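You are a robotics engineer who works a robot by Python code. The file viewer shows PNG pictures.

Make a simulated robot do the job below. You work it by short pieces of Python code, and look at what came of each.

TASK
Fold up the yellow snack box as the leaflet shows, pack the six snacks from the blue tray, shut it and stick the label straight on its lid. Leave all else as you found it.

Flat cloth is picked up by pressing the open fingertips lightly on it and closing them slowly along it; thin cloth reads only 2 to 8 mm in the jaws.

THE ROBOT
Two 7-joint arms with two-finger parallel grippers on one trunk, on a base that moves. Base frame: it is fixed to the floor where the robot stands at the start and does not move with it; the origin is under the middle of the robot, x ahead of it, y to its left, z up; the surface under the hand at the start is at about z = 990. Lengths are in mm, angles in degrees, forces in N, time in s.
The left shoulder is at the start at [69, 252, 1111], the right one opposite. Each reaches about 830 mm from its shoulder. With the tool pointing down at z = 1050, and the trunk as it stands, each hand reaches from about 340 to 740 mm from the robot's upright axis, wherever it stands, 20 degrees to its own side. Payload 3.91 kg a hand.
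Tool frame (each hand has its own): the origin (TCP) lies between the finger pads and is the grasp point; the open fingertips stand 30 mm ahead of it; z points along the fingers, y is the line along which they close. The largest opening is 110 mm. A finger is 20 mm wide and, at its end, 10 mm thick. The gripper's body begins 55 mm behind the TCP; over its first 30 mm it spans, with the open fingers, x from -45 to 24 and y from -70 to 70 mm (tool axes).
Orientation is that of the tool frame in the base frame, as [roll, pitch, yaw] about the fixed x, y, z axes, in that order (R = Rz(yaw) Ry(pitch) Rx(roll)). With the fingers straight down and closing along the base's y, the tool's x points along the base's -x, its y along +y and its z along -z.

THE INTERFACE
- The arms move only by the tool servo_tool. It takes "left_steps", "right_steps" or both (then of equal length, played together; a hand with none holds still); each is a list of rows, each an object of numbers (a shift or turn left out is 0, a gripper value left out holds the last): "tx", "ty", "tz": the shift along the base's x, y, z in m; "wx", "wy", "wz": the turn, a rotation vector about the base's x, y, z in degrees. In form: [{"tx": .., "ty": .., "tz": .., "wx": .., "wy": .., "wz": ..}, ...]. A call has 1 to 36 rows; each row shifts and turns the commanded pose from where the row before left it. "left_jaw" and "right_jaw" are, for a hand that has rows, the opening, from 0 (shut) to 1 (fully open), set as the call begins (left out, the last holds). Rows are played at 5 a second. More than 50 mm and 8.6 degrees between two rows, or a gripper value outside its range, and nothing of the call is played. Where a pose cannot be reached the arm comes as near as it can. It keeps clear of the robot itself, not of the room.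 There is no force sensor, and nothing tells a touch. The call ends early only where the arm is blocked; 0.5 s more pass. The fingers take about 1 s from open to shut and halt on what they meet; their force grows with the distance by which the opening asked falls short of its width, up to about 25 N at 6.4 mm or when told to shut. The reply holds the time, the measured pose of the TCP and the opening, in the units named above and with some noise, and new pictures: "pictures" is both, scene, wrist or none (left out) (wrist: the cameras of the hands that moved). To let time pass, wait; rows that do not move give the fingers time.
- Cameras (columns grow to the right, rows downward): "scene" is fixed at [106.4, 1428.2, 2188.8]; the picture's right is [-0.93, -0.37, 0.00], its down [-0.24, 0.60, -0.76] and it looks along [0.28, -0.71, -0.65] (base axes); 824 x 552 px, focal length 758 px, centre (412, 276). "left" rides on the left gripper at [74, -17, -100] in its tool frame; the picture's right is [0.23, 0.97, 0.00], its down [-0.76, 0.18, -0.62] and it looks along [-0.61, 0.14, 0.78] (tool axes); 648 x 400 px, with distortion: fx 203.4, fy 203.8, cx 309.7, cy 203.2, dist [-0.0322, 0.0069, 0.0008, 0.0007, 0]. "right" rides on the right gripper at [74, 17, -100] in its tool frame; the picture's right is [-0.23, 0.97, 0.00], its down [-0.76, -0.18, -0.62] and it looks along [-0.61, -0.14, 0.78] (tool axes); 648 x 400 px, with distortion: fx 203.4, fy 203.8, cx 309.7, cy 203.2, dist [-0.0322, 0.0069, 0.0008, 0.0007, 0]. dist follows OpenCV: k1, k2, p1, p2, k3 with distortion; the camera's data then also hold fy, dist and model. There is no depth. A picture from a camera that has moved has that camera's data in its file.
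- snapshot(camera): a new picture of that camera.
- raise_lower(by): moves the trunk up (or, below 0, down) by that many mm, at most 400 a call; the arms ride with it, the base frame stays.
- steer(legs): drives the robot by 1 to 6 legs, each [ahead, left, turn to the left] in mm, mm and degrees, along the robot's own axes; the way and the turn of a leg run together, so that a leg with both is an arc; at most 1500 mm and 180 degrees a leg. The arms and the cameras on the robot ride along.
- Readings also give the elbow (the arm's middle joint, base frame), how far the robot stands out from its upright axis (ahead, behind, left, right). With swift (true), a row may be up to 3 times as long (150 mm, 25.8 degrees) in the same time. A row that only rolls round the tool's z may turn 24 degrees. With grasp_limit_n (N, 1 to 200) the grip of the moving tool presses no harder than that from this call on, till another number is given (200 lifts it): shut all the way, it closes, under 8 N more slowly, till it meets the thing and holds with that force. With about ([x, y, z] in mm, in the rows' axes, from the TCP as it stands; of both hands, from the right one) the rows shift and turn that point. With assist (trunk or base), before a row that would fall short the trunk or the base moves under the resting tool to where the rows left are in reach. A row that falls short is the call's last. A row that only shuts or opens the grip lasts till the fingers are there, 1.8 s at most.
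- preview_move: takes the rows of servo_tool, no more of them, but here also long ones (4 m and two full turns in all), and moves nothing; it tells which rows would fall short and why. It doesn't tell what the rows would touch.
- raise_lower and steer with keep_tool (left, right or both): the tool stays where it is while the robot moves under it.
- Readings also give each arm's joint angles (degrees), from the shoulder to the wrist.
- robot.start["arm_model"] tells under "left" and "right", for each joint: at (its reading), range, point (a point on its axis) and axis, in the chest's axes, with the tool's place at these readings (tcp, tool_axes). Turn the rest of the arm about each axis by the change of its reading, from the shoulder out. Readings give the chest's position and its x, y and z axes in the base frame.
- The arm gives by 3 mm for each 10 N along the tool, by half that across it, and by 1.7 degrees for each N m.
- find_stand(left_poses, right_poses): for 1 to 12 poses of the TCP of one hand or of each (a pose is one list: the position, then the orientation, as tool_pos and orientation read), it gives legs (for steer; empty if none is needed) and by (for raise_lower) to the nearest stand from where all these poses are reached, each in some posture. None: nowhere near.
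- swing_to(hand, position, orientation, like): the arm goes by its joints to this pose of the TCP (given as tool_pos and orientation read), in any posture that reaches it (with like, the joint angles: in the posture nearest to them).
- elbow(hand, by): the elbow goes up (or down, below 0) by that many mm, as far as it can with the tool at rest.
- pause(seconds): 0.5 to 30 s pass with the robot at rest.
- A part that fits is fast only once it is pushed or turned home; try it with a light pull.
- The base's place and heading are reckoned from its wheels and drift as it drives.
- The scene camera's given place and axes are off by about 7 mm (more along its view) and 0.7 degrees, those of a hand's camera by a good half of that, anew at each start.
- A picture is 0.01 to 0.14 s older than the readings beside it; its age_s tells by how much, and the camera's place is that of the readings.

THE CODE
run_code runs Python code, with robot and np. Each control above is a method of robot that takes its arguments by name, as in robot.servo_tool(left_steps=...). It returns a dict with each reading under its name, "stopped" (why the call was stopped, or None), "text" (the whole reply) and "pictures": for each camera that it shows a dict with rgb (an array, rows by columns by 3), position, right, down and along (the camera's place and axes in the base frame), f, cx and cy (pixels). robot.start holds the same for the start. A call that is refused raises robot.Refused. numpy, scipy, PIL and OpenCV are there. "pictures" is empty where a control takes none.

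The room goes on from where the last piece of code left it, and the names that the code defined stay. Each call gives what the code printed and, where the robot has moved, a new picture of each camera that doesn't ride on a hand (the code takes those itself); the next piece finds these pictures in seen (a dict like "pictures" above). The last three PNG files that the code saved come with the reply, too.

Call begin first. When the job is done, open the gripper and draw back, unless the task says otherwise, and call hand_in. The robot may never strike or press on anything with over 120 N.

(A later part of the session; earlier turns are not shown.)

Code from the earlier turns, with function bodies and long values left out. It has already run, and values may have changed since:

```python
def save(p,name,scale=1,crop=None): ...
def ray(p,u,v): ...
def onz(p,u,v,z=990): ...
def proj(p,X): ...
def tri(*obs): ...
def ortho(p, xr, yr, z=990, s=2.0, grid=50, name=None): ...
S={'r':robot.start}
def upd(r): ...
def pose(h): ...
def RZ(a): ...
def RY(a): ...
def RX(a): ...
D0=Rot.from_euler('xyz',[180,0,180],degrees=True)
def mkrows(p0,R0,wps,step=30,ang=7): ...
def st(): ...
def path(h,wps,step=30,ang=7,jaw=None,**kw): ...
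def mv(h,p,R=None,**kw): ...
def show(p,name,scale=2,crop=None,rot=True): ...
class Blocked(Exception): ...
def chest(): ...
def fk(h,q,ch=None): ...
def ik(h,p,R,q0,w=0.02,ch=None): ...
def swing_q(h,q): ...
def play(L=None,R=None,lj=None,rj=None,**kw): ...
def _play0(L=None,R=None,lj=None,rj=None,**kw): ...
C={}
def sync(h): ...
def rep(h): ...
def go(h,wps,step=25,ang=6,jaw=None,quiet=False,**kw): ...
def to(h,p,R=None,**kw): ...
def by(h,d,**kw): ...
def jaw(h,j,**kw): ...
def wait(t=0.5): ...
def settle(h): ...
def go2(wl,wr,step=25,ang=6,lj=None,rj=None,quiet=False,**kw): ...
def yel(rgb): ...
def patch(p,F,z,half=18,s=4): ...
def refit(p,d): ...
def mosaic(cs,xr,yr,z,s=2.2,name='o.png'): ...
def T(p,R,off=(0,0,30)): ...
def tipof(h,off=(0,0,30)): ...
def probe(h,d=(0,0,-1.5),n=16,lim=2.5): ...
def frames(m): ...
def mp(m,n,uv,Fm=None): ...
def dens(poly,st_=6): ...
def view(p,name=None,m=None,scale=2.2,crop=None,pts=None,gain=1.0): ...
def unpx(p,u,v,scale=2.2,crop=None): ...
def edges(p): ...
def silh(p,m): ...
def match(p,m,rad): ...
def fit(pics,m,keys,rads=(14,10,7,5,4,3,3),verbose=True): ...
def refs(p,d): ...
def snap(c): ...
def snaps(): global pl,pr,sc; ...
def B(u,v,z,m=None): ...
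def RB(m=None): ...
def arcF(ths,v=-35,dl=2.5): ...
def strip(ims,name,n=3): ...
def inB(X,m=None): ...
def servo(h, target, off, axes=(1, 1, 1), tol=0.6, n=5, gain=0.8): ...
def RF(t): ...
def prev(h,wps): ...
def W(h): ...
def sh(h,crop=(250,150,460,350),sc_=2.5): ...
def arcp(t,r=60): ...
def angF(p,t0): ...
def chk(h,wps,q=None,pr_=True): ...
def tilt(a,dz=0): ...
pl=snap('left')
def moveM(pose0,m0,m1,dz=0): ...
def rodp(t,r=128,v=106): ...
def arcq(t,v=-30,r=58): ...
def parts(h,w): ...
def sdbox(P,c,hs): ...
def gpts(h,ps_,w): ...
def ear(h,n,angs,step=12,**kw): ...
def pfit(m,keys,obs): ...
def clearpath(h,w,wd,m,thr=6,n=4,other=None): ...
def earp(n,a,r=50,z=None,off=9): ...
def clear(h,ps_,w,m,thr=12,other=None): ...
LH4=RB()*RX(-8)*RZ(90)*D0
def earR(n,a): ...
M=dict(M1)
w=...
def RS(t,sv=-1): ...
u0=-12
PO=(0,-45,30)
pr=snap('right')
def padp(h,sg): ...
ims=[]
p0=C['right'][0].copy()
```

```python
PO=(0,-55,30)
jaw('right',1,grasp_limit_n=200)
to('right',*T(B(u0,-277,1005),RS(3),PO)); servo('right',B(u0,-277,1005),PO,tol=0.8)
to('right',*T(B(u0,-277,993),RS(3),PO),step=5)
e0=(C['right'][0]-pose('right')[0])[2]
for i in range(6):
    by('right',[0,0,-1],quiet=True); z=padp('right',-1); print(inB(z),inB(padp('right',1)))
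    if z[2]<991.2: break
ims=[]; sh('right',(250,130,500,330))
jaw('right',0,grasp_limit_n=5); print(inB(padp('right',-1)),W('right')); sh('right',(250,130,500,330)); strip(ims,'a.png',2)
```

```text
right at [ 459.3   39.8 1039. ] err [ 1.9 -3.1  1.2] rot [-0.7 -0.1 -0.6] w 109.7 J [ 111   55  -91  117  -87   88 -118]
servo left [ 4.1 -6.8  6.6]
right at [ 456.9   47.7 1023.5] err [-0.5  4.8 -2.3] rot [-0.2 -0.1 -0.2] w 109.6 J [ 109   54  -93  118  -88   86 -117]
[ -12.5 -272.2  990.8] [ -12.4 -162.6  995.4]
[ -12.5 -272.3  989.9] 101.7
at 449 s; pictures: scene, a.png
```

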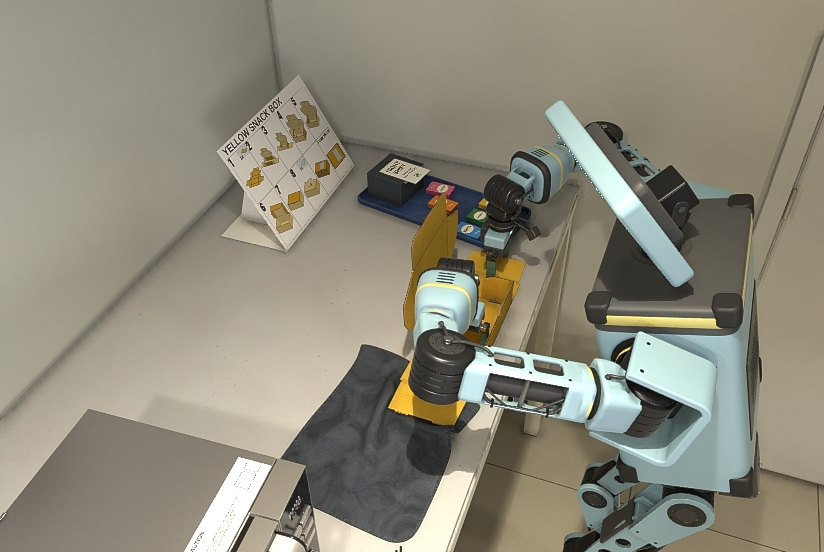

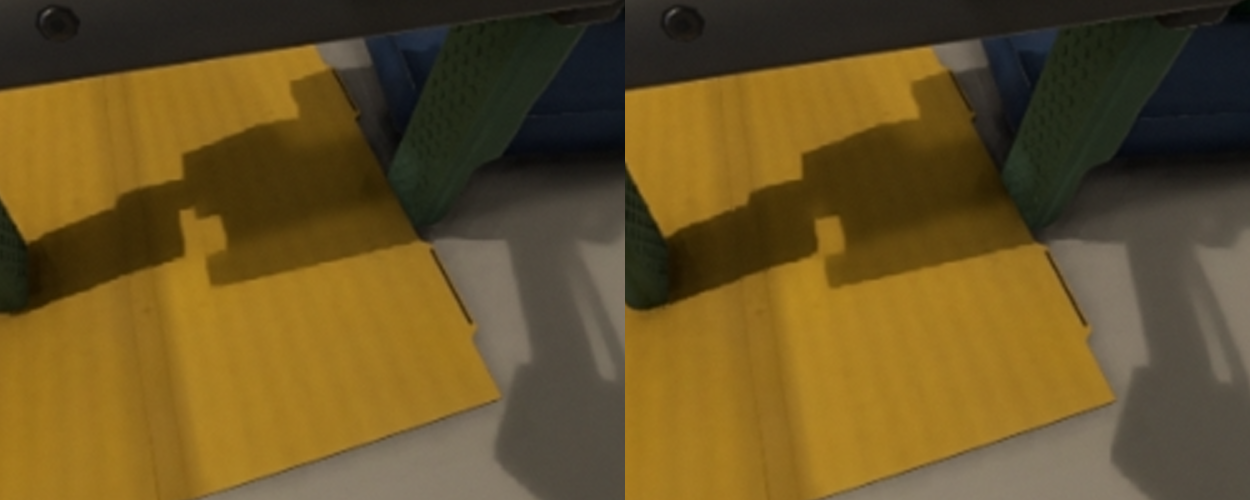

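```python
ims=[]; p0=C['right'][0].copy()
for ths in ((2,4.5,7),(10,13,16),(20,24,28)):
    go('right',[(p0+RB().apply([0,162*(1-np.cos(np.radians(t)))*0.8,162*np.sin(np.radians(t))]),RS(3)) for t in ths],step=12,quiet=True)
    print(inB(padp('right',-1)),W('right')); sh('right',(200,130,500,380),2)
    if W('right')<80: break
strip(ims,'a.png',3)
```

```text
[ -11.9 -270.9 1007.1] 101.5
[ -13.6 -254.1 1034.4] 83.0
[ -13.8 -235.3 1065.6] 62.2
at 456 s; pictures: scene, a.png
```

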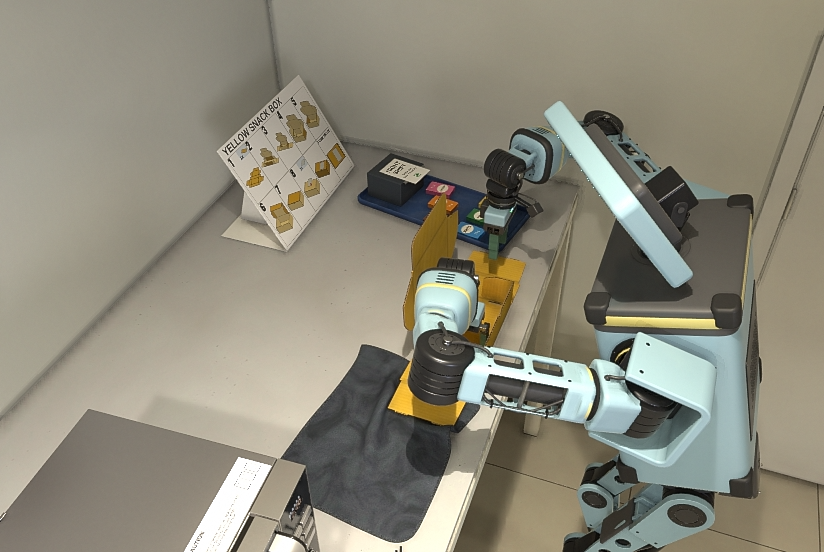

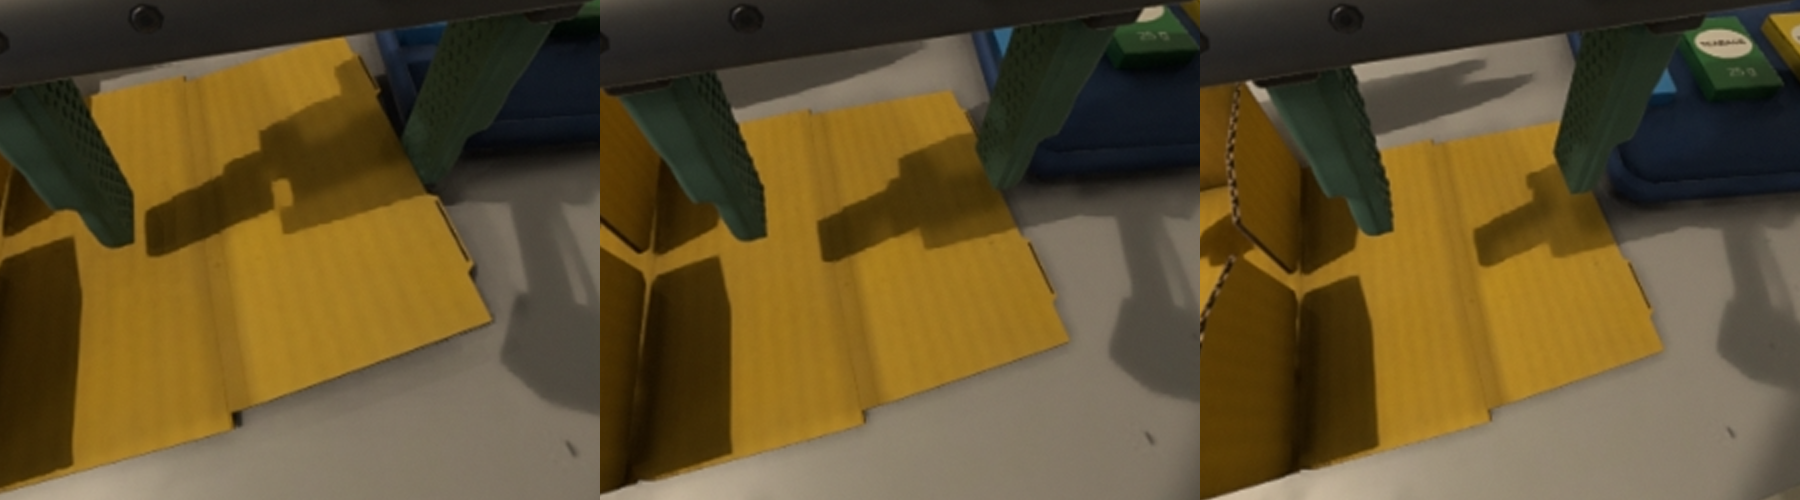

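```python
jaw('right',0.4,grasp_limit_n=200); sync('right')
PO=(0,-22,30)
to('right',*T(B(-48,-290,1060),RS(45),PO))
by('left',[0,0,30],step=10); sync('left'); jaw('left',0.3)
LG=RB()*RZ(90)*D0
go('left',[T(B(-5,40,1100),LH4),T(B(-77,25,1100),LG)])
snaps(); M1=fit([pl,pr,sc],M,['x','y','yaw','B','lid','F'],rads=(7,5,4,3)); view(pl,'a.png',M1); view(pr,'b.png',M1)
```

```text
right at [ 421.7  -28.8 1095.3] err [-0.3  0.6 -1.5] rot [ 0.  -0.1  0. ] w 44.1 J [ 101   83  -80  114  -50   71 -155]
left at [ 466.3  319.4 1047.6] err [ 1.1 -1.4 -0.1] rot [-0.1 -0.1 -0.2] w 109.6 J [ 122   24 -103  107  -78   71   -9]
left at [ 389.9  288.4 1131.6] err [-0.6 -2.6  1.6] rot [-0.1 -0.1  0.3] w 32.7 J [134  16 -98 111 -66  80   3]
{'x': 466.7, 'y': 268.0, 'yaw': 0.2, 'z': 993, 'F': 87.4, 'B': 88.9, 'lid': -1.0, 'WL': 7.3, 'pitch': 0, 'roll': 0, 'SL': 1, 'FL': 91, 'FR': 90, 'BL': 86, 'BR': 90} res 0.37 {'F': 159, 'B': 40, 'BL': 58, 'SL': 83, 'base': 90, 'lid': 9, 'tuck': 114, 'FL': 34, 'PL': 9, 'IL': 115, 'WL': 122, 'BR': 19, 'SR': 42, 'PR': 4, 'IR': 78, 'WR': 52}
at 465 s; pictures: scene, a.png, b.png
```

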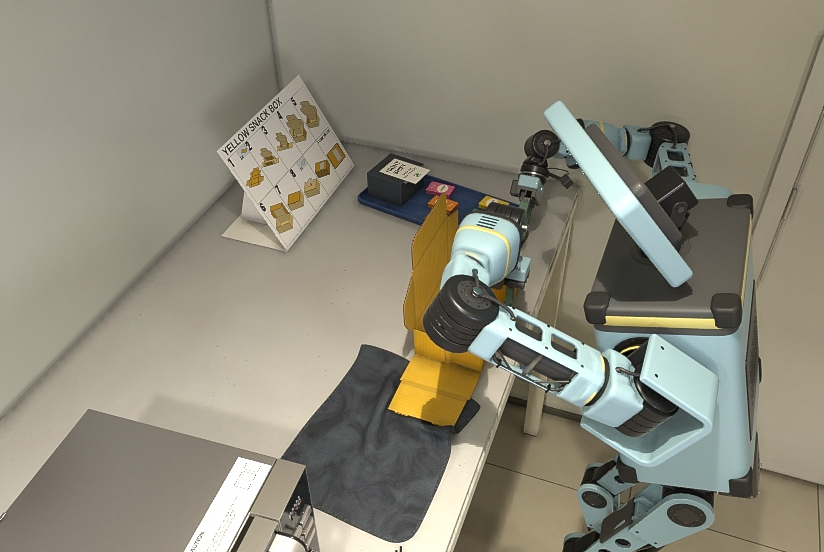

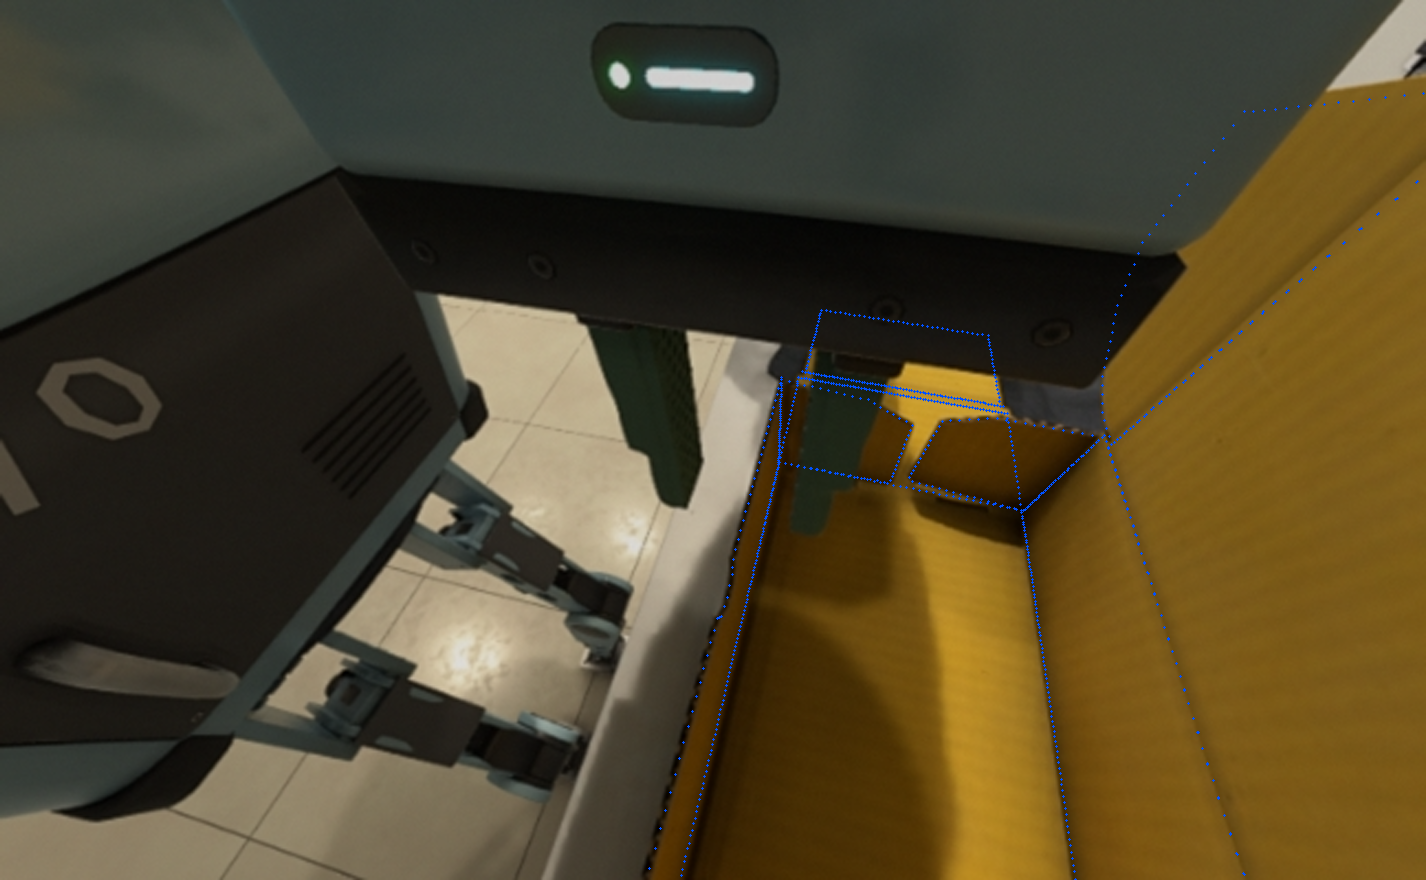

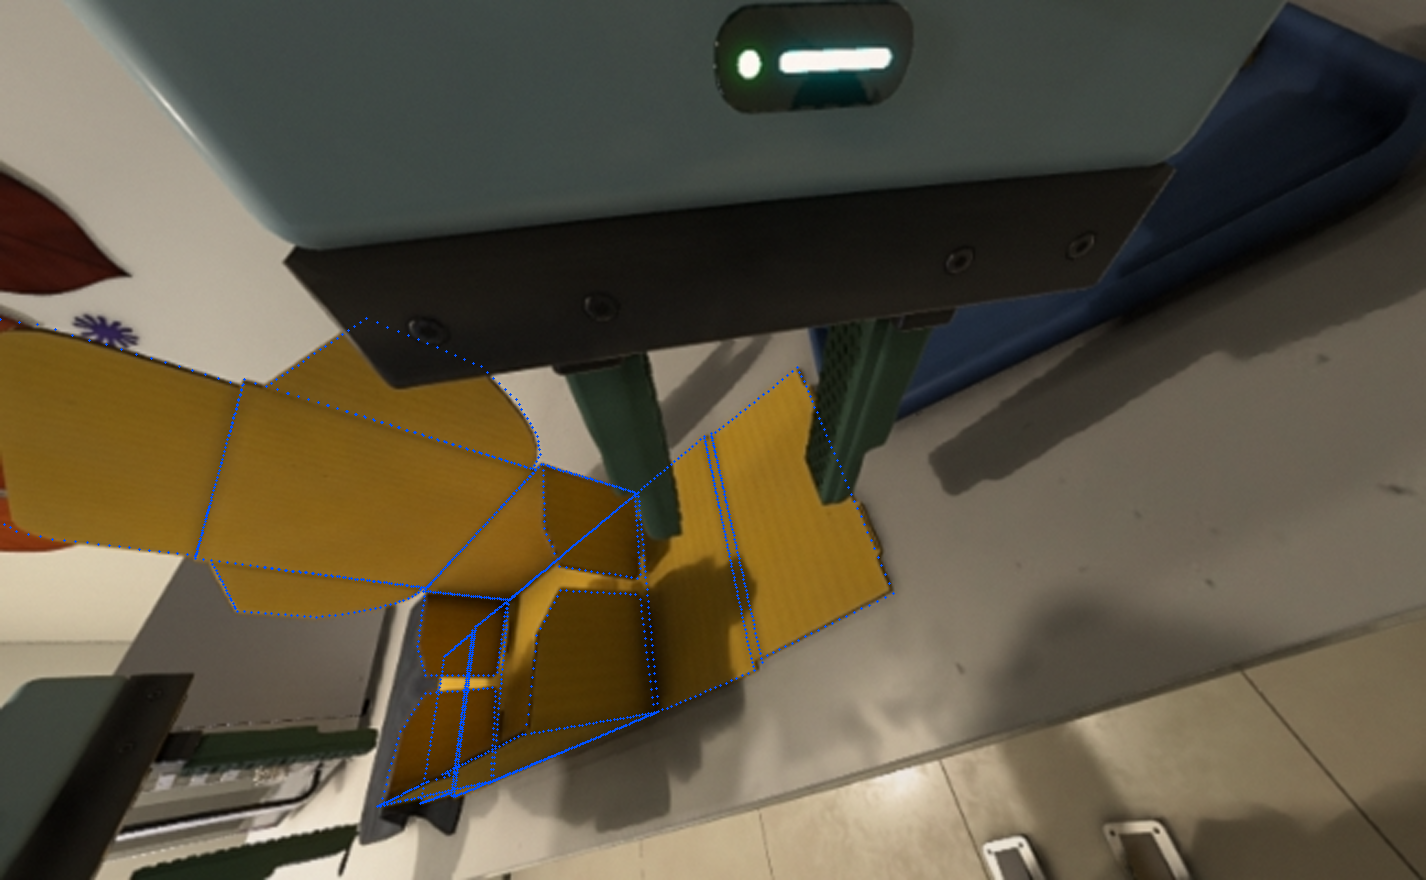

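```python
st()
print(M1)
snaps()
view(sc,'c.png',M1,3,(200,150,600,500))
view(pl,'l.png',M1)
view(pr,'r.png',M1)
```

```text
left [389.9, 288.4, 1131.6] [-179.9, -0.1, -89.2] w 32.7 J [134.1, 15.6, -98.2, 111.2, -65.8, 80.5, 2.7] E [371.9, 594.5, 1359.7]
right [424.0, -28.4, 1095.3] [135.0, 0.1, -179.5] w 44.1 J [103.2, 82.7, -83.2, 114.1, -49.3, 70.9, -155.5] E [145.5, -293.0, 1214.8]
chest [57.7, 282.9, 1221.3] base [40.9, 281.1, -0.3] t 464.9
{'x': 466.73490051264974, 'y': 268.00414899812307, 'yaw': 0.17908188954251347, 'z': 993, 'F': 87.3777342011142, 'B': 88.91494366970419, 'lid': -1.020273105320516, 'WL': 7.250821018756139, 'pitch': 0, 'roll': 0, 'SL': 1, 'FL': 91, 'FR': 90, 'BL': 86, 'BR': 90}
at 465 s; pictures: c.png, l.png, r.png
```

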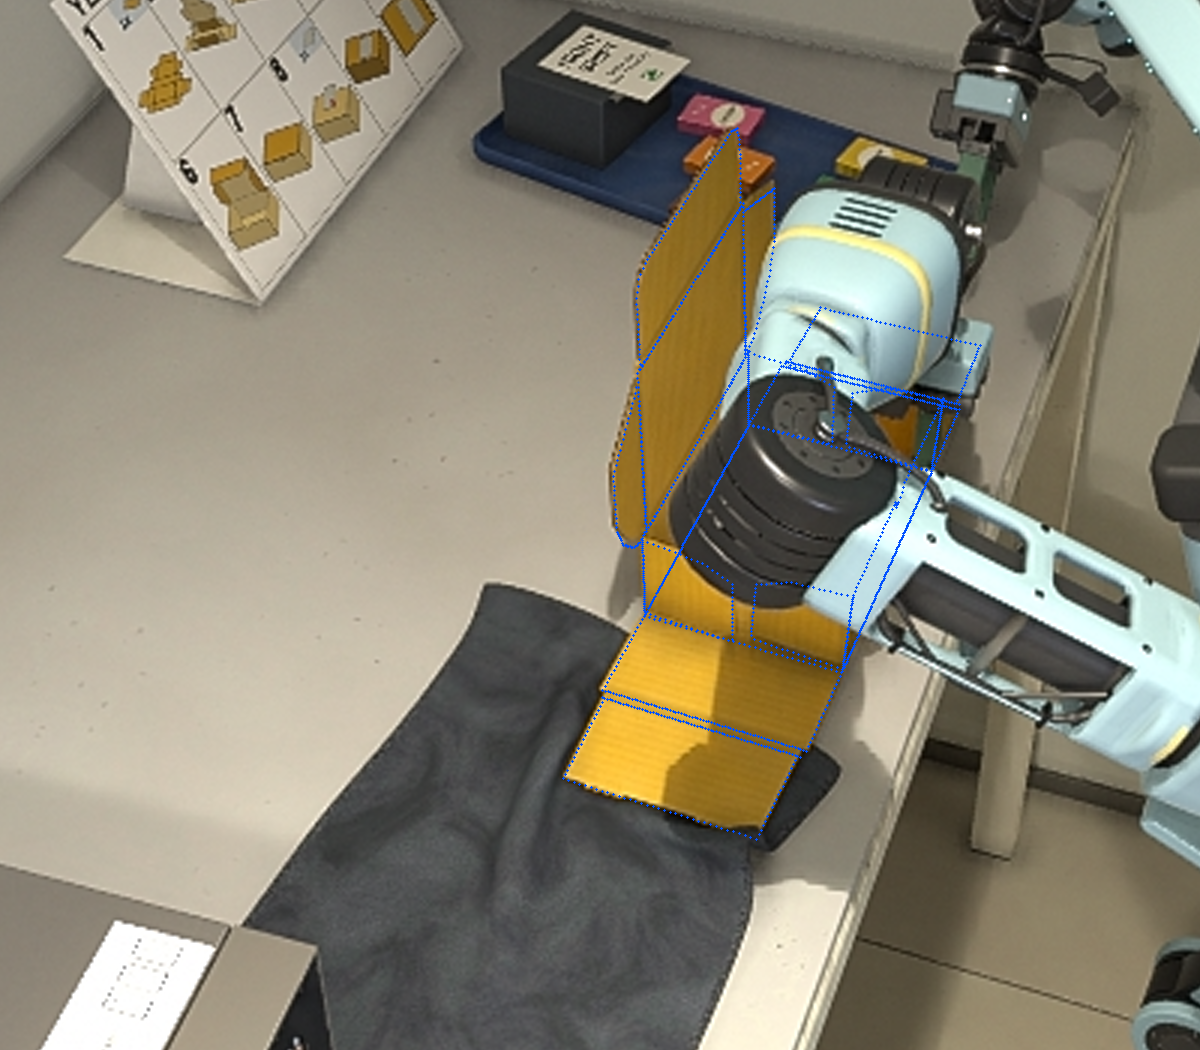

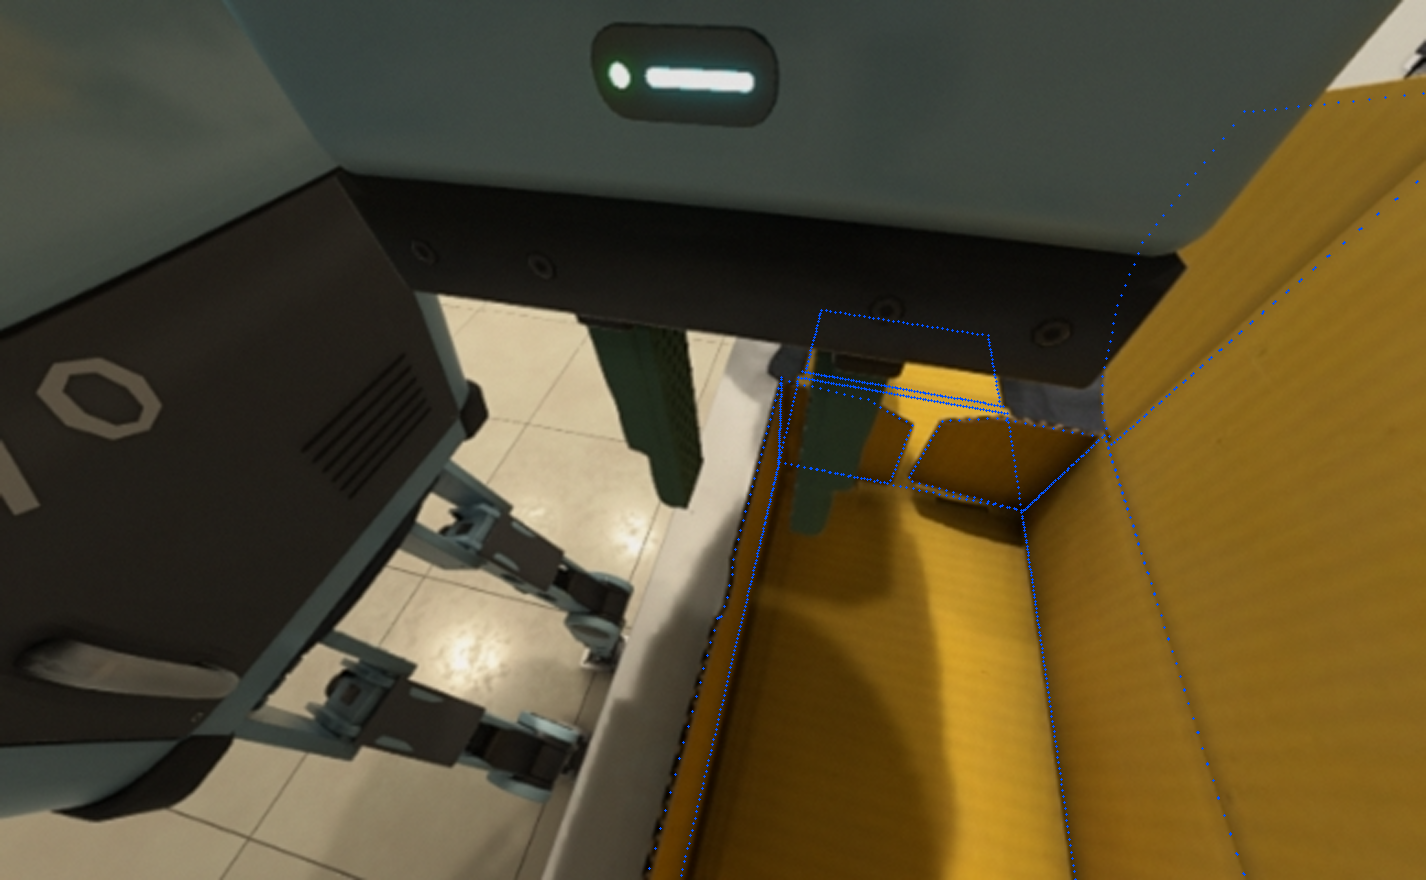

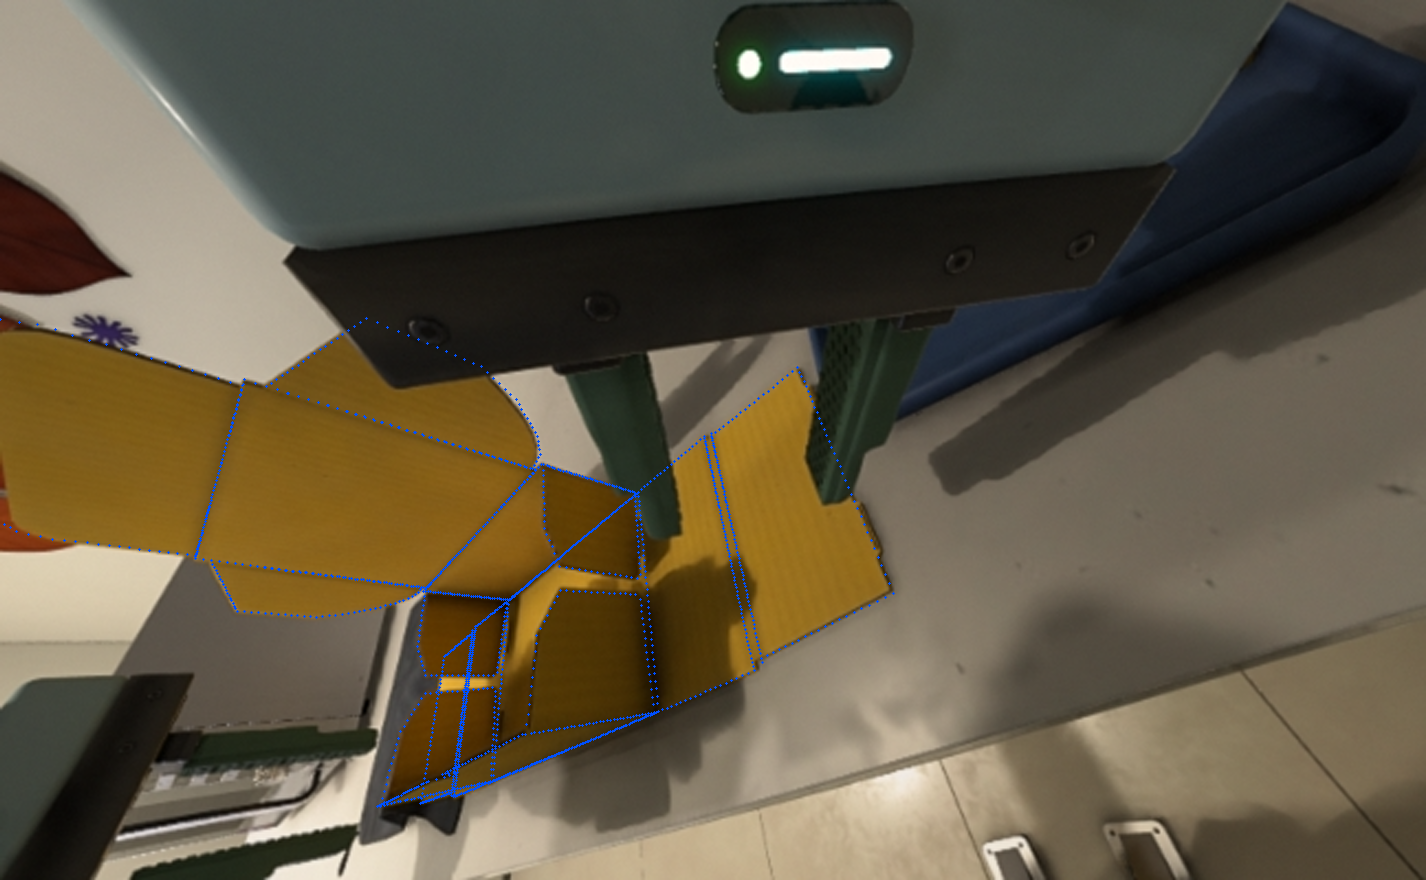

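```python
M=dict(M1)
LG=RB()*RZ(90)*D0
sync('left')
w=[T(B(-77,25,1036),LG)]
print(chk('left',w))
go('left',w,step=15)
print(inB(tipof('left')))
jaw('left',0)
rep('left')
print(inB(tipof('left')))
snaps()
view(pl,'l.png',M1)
view(pr,'r.png',M1)
```

```text
[ 129   15 -104  115  -74   75    5] err 0.0 elbow [ 387.  592. 1330.] wrist [ 390.  293. 1256.]
[ 128.8   15.2 -103.9  114.7  -73.8   74.6    5.1]
left at [ 390.1  296.2 1064.8] err [ 0.4  3.4 -1.2] rot [-0.1  0.1  0. ] w 32.7 J [ 128   16 -104  115  -74   75    5]
[ -76.6   28.4 1034.8]
left at [ 390.2  296.3 1064.7] err [ 0.5  3.5 -1.3] rot [-0.1  0.1  0. ] w 2.6 J [ 128   16 -104  115  -74   75    5]
[ -76.5   28.5 1034.7]
at 468 s; pictures: scene, l.png, r.png
```

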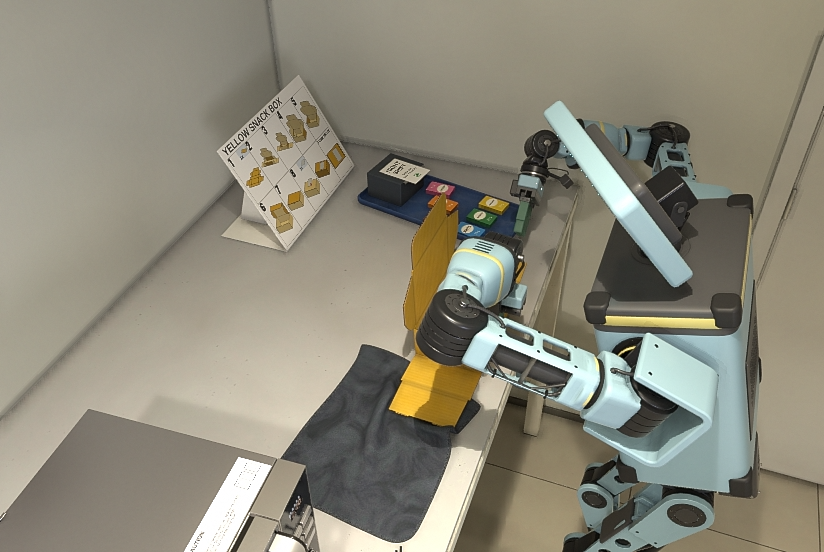

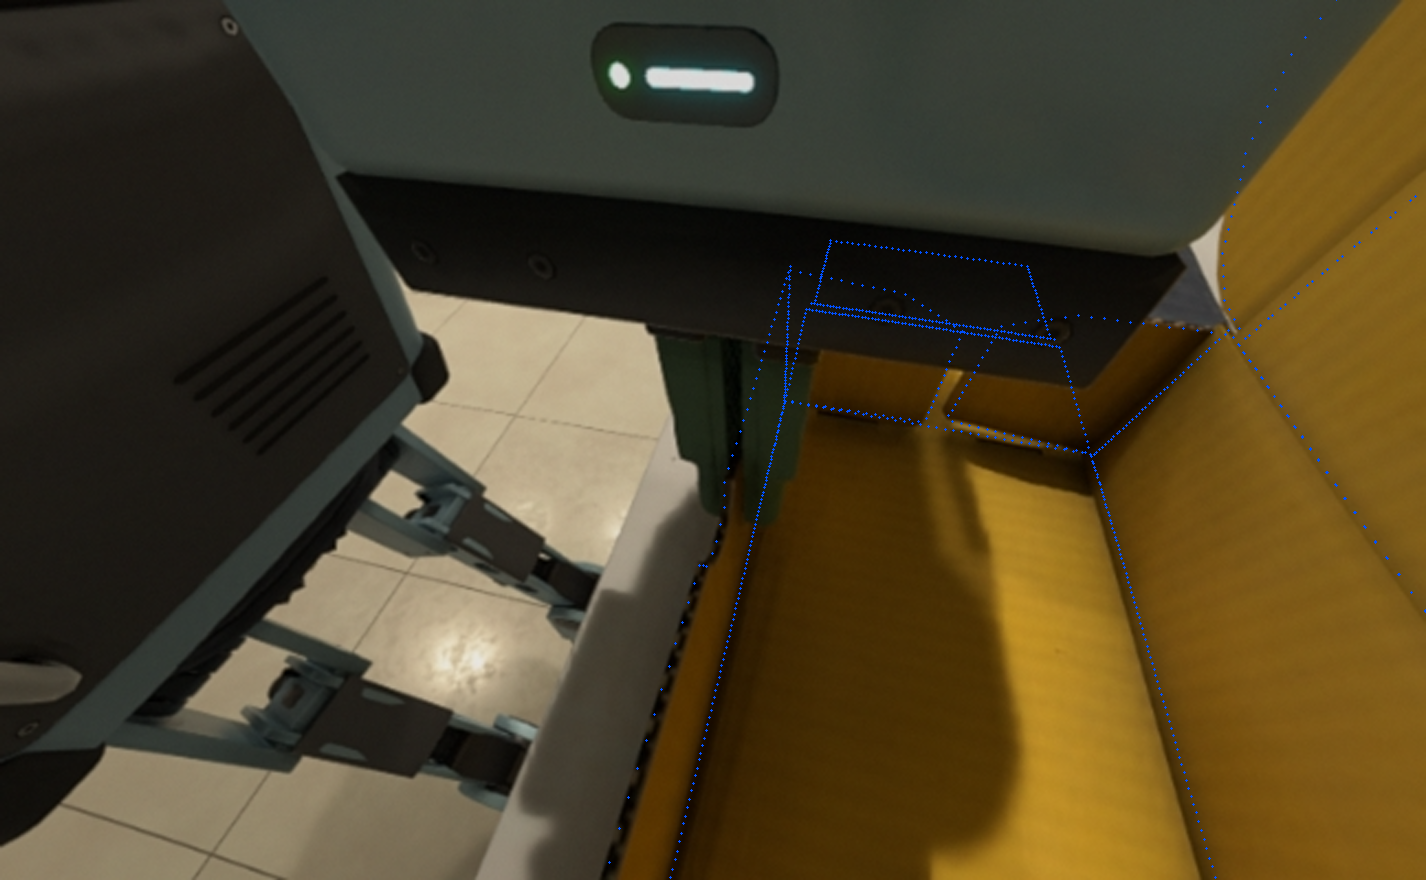

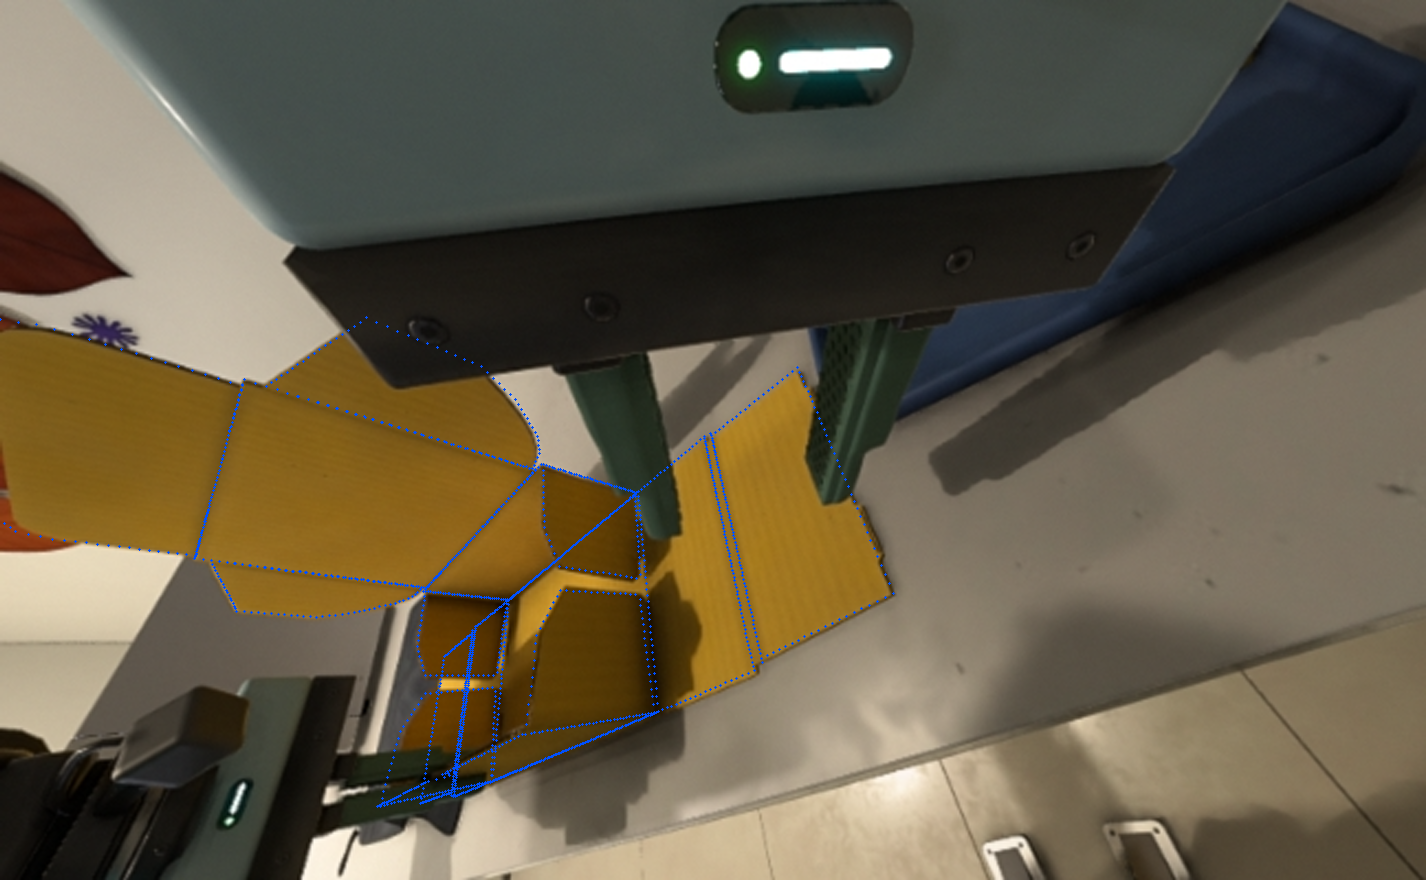

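```python
P0L=C['left']
def tiltB(ps_,a,piv=None):
    piv=B(76,0,991) if piv is None else piv
    Q=RB()*RY(a)*RB().inv()
    return (piv+Q.apply(ps_[0]-piv),Q*ps_[1])
w=[tiltB(P0L,a) for a in (4,8,12,15)]
print(chk('left',w))
go('left',w,step=12,ang=3)
Mt=dict(M); c=tiltB((B(0,0,993),D0),15)[0]; Mt.update(x=c[0],y=c[1],z=c[2],pitch=15,F=90)
snaps()
view(pr,'r.png',Mt)
view(sc,'c.png',Mt,3,(300,150,600,500))
```

```text
[ 128   16 -102  111  -70   78    1] err 0.0 elbow [ 388.  595. 1324.] wrist [ 408.  293. 1266.]
[ 127   16 -101  107  -65   80   -3] err 0.0 elbow [ 390.  596. 1320.] wrist [ 428.  293. 1275.]
[126  16 -99 103 -61  83  -7] err 0.0 elbow [ 391.  594. 1316.] wrist [ 448.  293. 1282.]
[125  15 -99  99 -59  86  -9] err 0.0 elbow [ 393.  592. 1312.] wrist [ 463.  293. 1287.]
[125.2  15.3 -98.7  99.3 -58.6  85.8  -9.2]
left at [ 415.5  295.8 1102.5] err [ 1.2  3.  -0.5] rot [-0.   0.1 -0.2] w 2.5 J [125  16 -99  99 -59  86  -9]
at 470 s; pictures: scene, r.png, c.png
```

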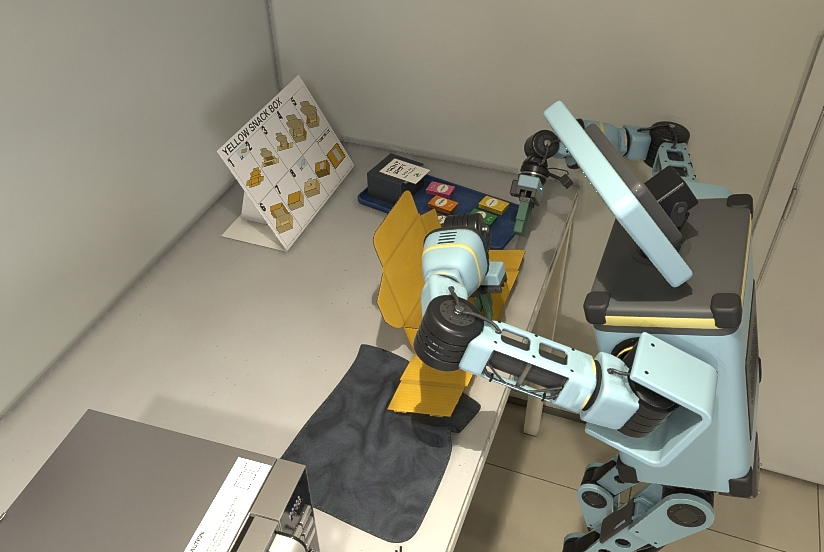

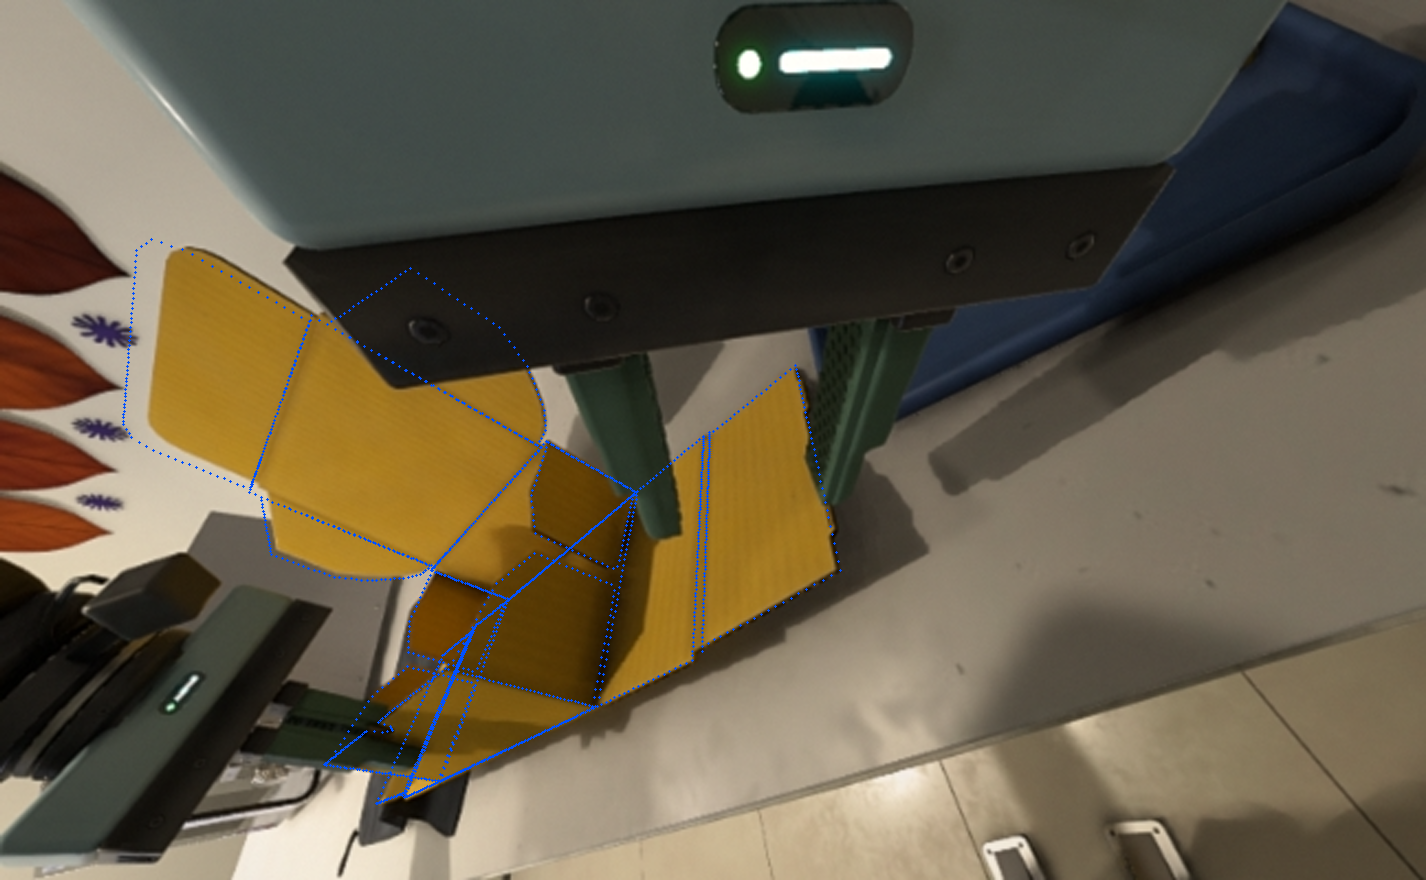

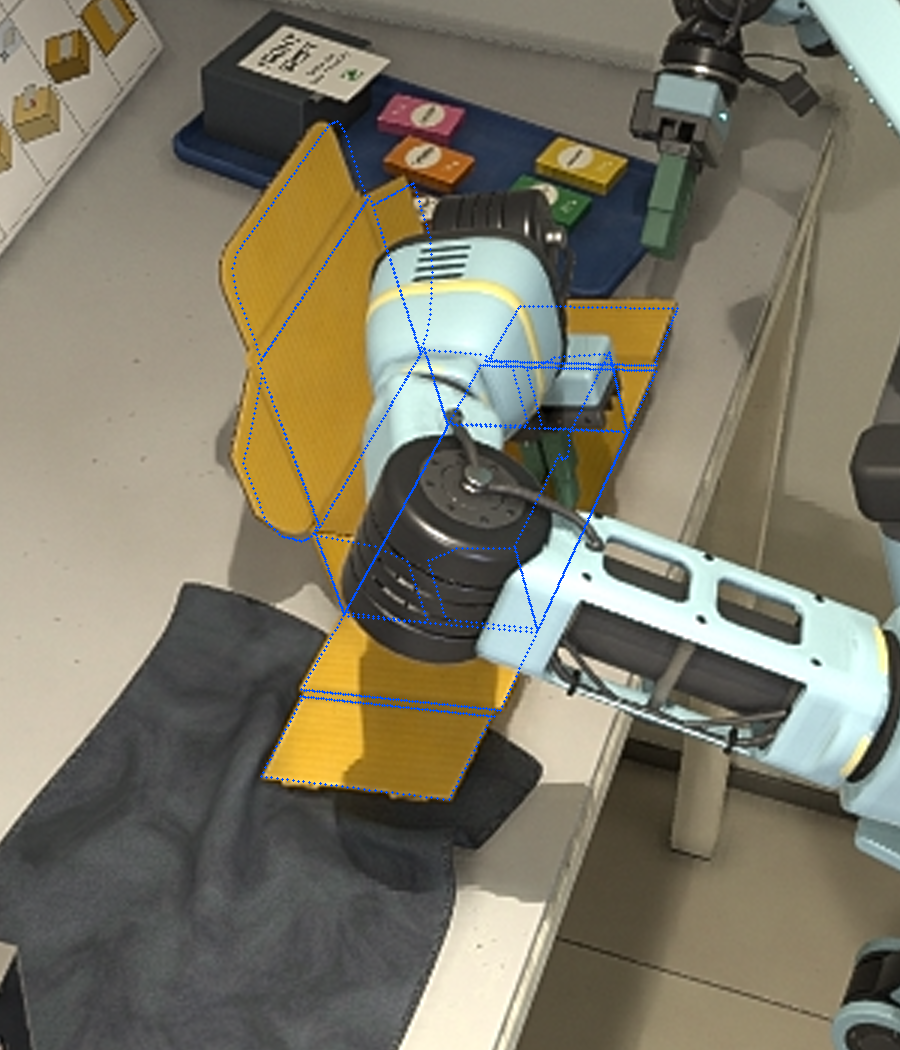

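```python
sync('right')
PO=(0,-22,30)
w=[T(B(-46,-292,1030),RS(45),PO),T(B(-46,-290,1005),RS(45),PO),T(B(-46,-261,1004),RS(45),PO)]
chk('right',w)
clearpath('right',w,44,Mt,6)
```

```text
[ 100   83  -85  114  -50   68 -158] err 0.0 elbow [ 143. -296. 1210.] wrist [ 422. -164. 1201.]
[  98   83  -87  114  -52   65 -160] err 0.0 elbow [ 145. -296. 1205.] wrist [ 422. -162. 1176.]
[  98   80  -87  117  -54   61 -156] err 0.0 elbow [ 159. -292. 1203.] wrist [ 422. -133. 1175.]
wp 2 1.0 ['f-tip/IR 4', 'f-/IR 5', 'table 6']
at 470 s; pictures: none, as the robot has not moved
```

```python
PO=(0,-27.5,30)
w=[T(B(-46,-292,1035),RS(45),PO),T(B(-46,-290,1006),RS(45),PO)]
go('right',w,step=15,jaw=0.5)
print(inB(tipof('right',PO)))
go('right',[T(B(-46,-260,1005),RS(45),PO)],step=10)
print(inB(tipof('right',PO)))
snaps()
view(pr,'r.png',Mt)
view(sc,'c.png',Mt,4,(420,180,580,340))
```

```text
right at [ 420.4  -24.8 1047.4] err [-1.2 -0.9  0.7] rot [ 0.  -0.1  0.3] w 55.0 J [  98   83  -86  115  -52   65 -160]
[ -47.2 -290.9 1006.7]
right at [ 420.6    5.2 1047.1] err [-1.  -0.9  1.4] rot [-0.1 -0.1  0.1] w 55.3 J [  97   80  -85  118  -54   62 -154]
[ -46.9 -261.  1006.4]
at 472 s; pictures: scene, r.png, c.png
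```

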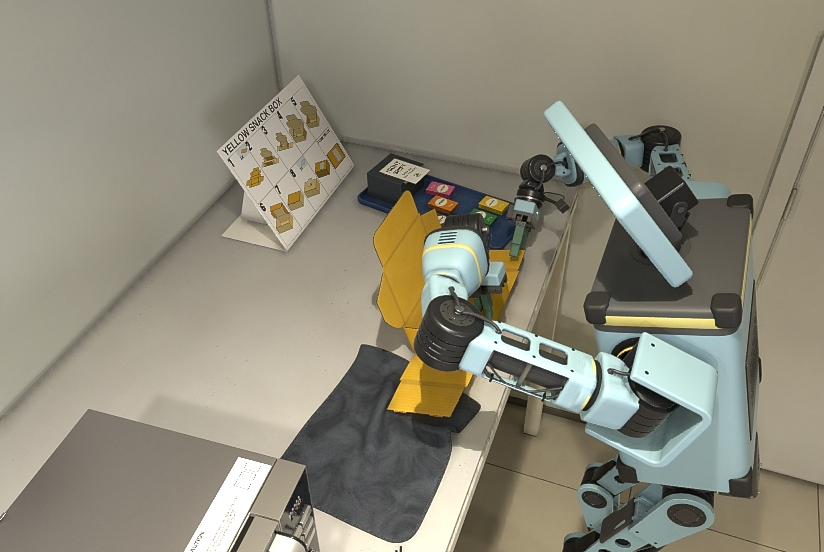

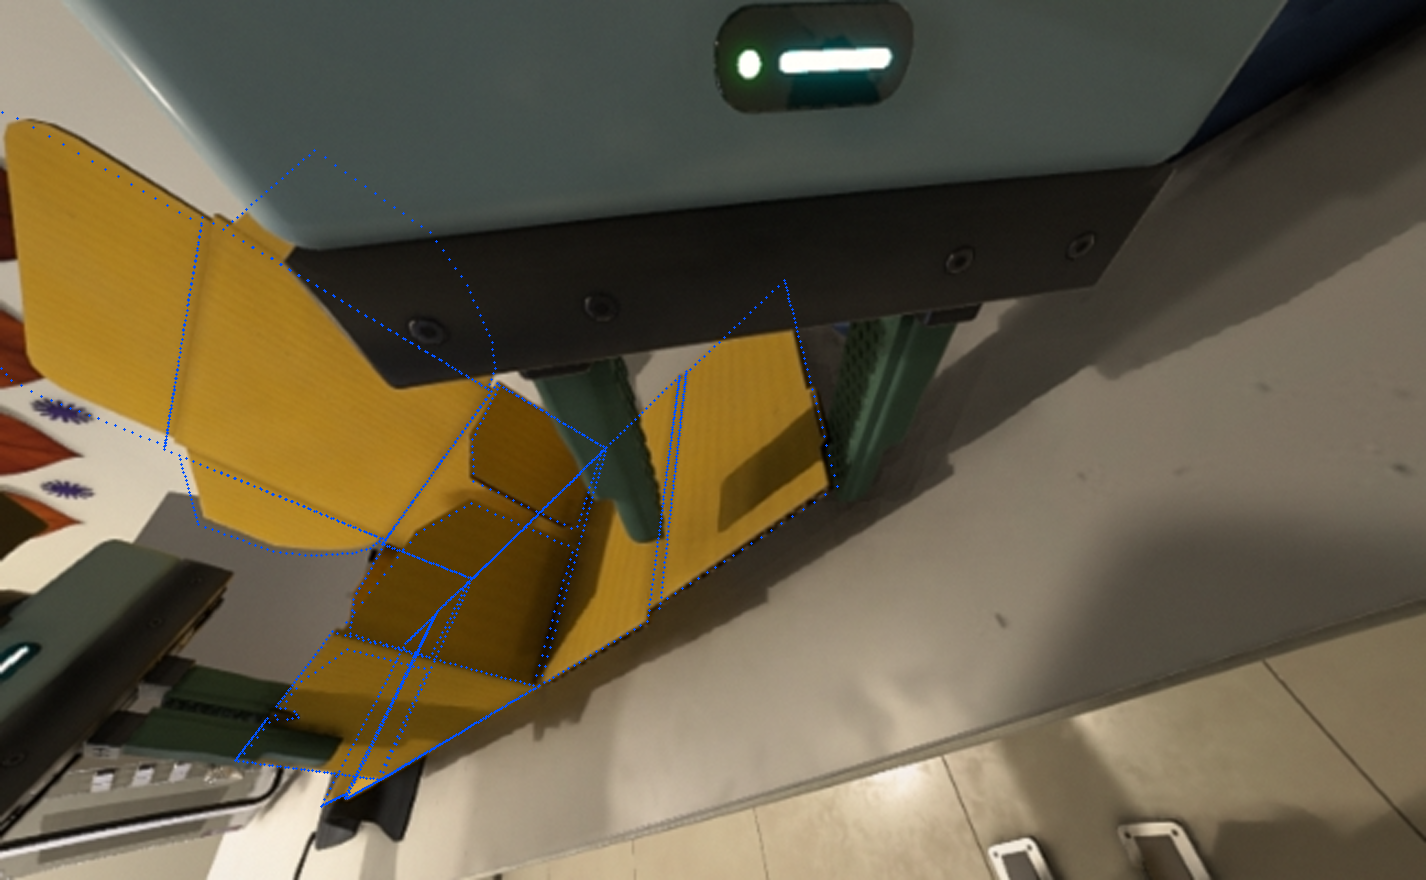

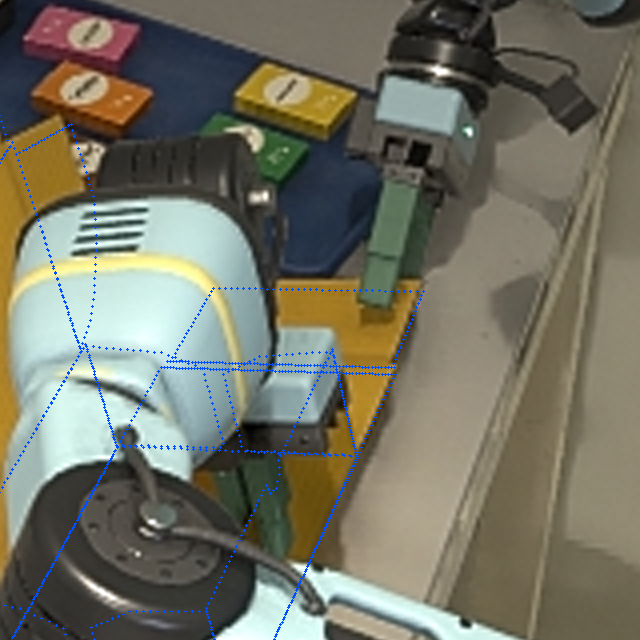

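```python
def sidep(phi,r=147,u=-40,sv=-1):
    return B(u,sv*(112+r*np.cos(np.radians(phi))),992+r*np.sin(np.radians(phi)))
go2([tiltB(P0L,a) for a in (10,5,0)],[T(sidep(p,u=u),RS(45),PO) for p,u in((6,-46),(8,-45),(10,-44))],step=12,ang=3)
m=dict(M,F=90,SR=14)
snaps()
view(pr,'r.png',m)
view(pl,'l.png',m)
for ph in (30,45,60,75,90):
    print(ph,clear('right',T(sidep(ph),RS(45),PO),55,dict(m,SR=ph),12,other=('left',C['left'],3)))
chk('right',[T(sidep(ph),RS(45),PO) for ph in (30,45,60,75,90)])
```

```text
left at [ 390.2  296.2 1065. ] err [ 0.5  3.4 -1. ] rot [-0.2  0.2 -0.2] w 2.5 J [ 128   16 -104  115  -74   75    5]
right at [ 423.1    9.4 1058.4] err [-0.4  0.1  0.2] rot [ 0.  -0.1  0.3] w 55.3 J [  98   79  -84  118  -54   63 -153]
30 ['f-tip/IR -3', 'f-/IR 10']
45 ['f-tip/IR 1', 'f-/IR 9']
60 ['f-tip/IR 1', 'f-/IR 11']
75 ['f-tip/IR 0']
90 ['f-tip/IR 0', 'f+tip/OTHER -1', 'f+/OTHER 0']
[ 103   77  -81  118  -53   66 -146] err 0.0 elbow [ 177. -285. 1215.] wrist [ 428. -108. 1241.]
[ 106   74  -80  119  -53   67 -139] err 0.0 elbow [ 194. -279. 1222.] wrist [ 428.  -84. 1271.]
[ 109   69  -79  120  -53   66 -132] err 0.0 elbow [ 217. -269. 1230.] wrist [ 428.  -54. 1294.]
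[ 112   64  -78  121  -55   65 -126] err 0.0 elbow [ 243. -255. 1238.] wrist [ 428.  -18. 1309.]
[ 113   58  -79  121  -58   62 -119] err 0.0 elbow [ 270. -237. 1245.] wrist [ 427.   20. 1314.]
at 474 s; pictures: scene, r.png, l.png
```

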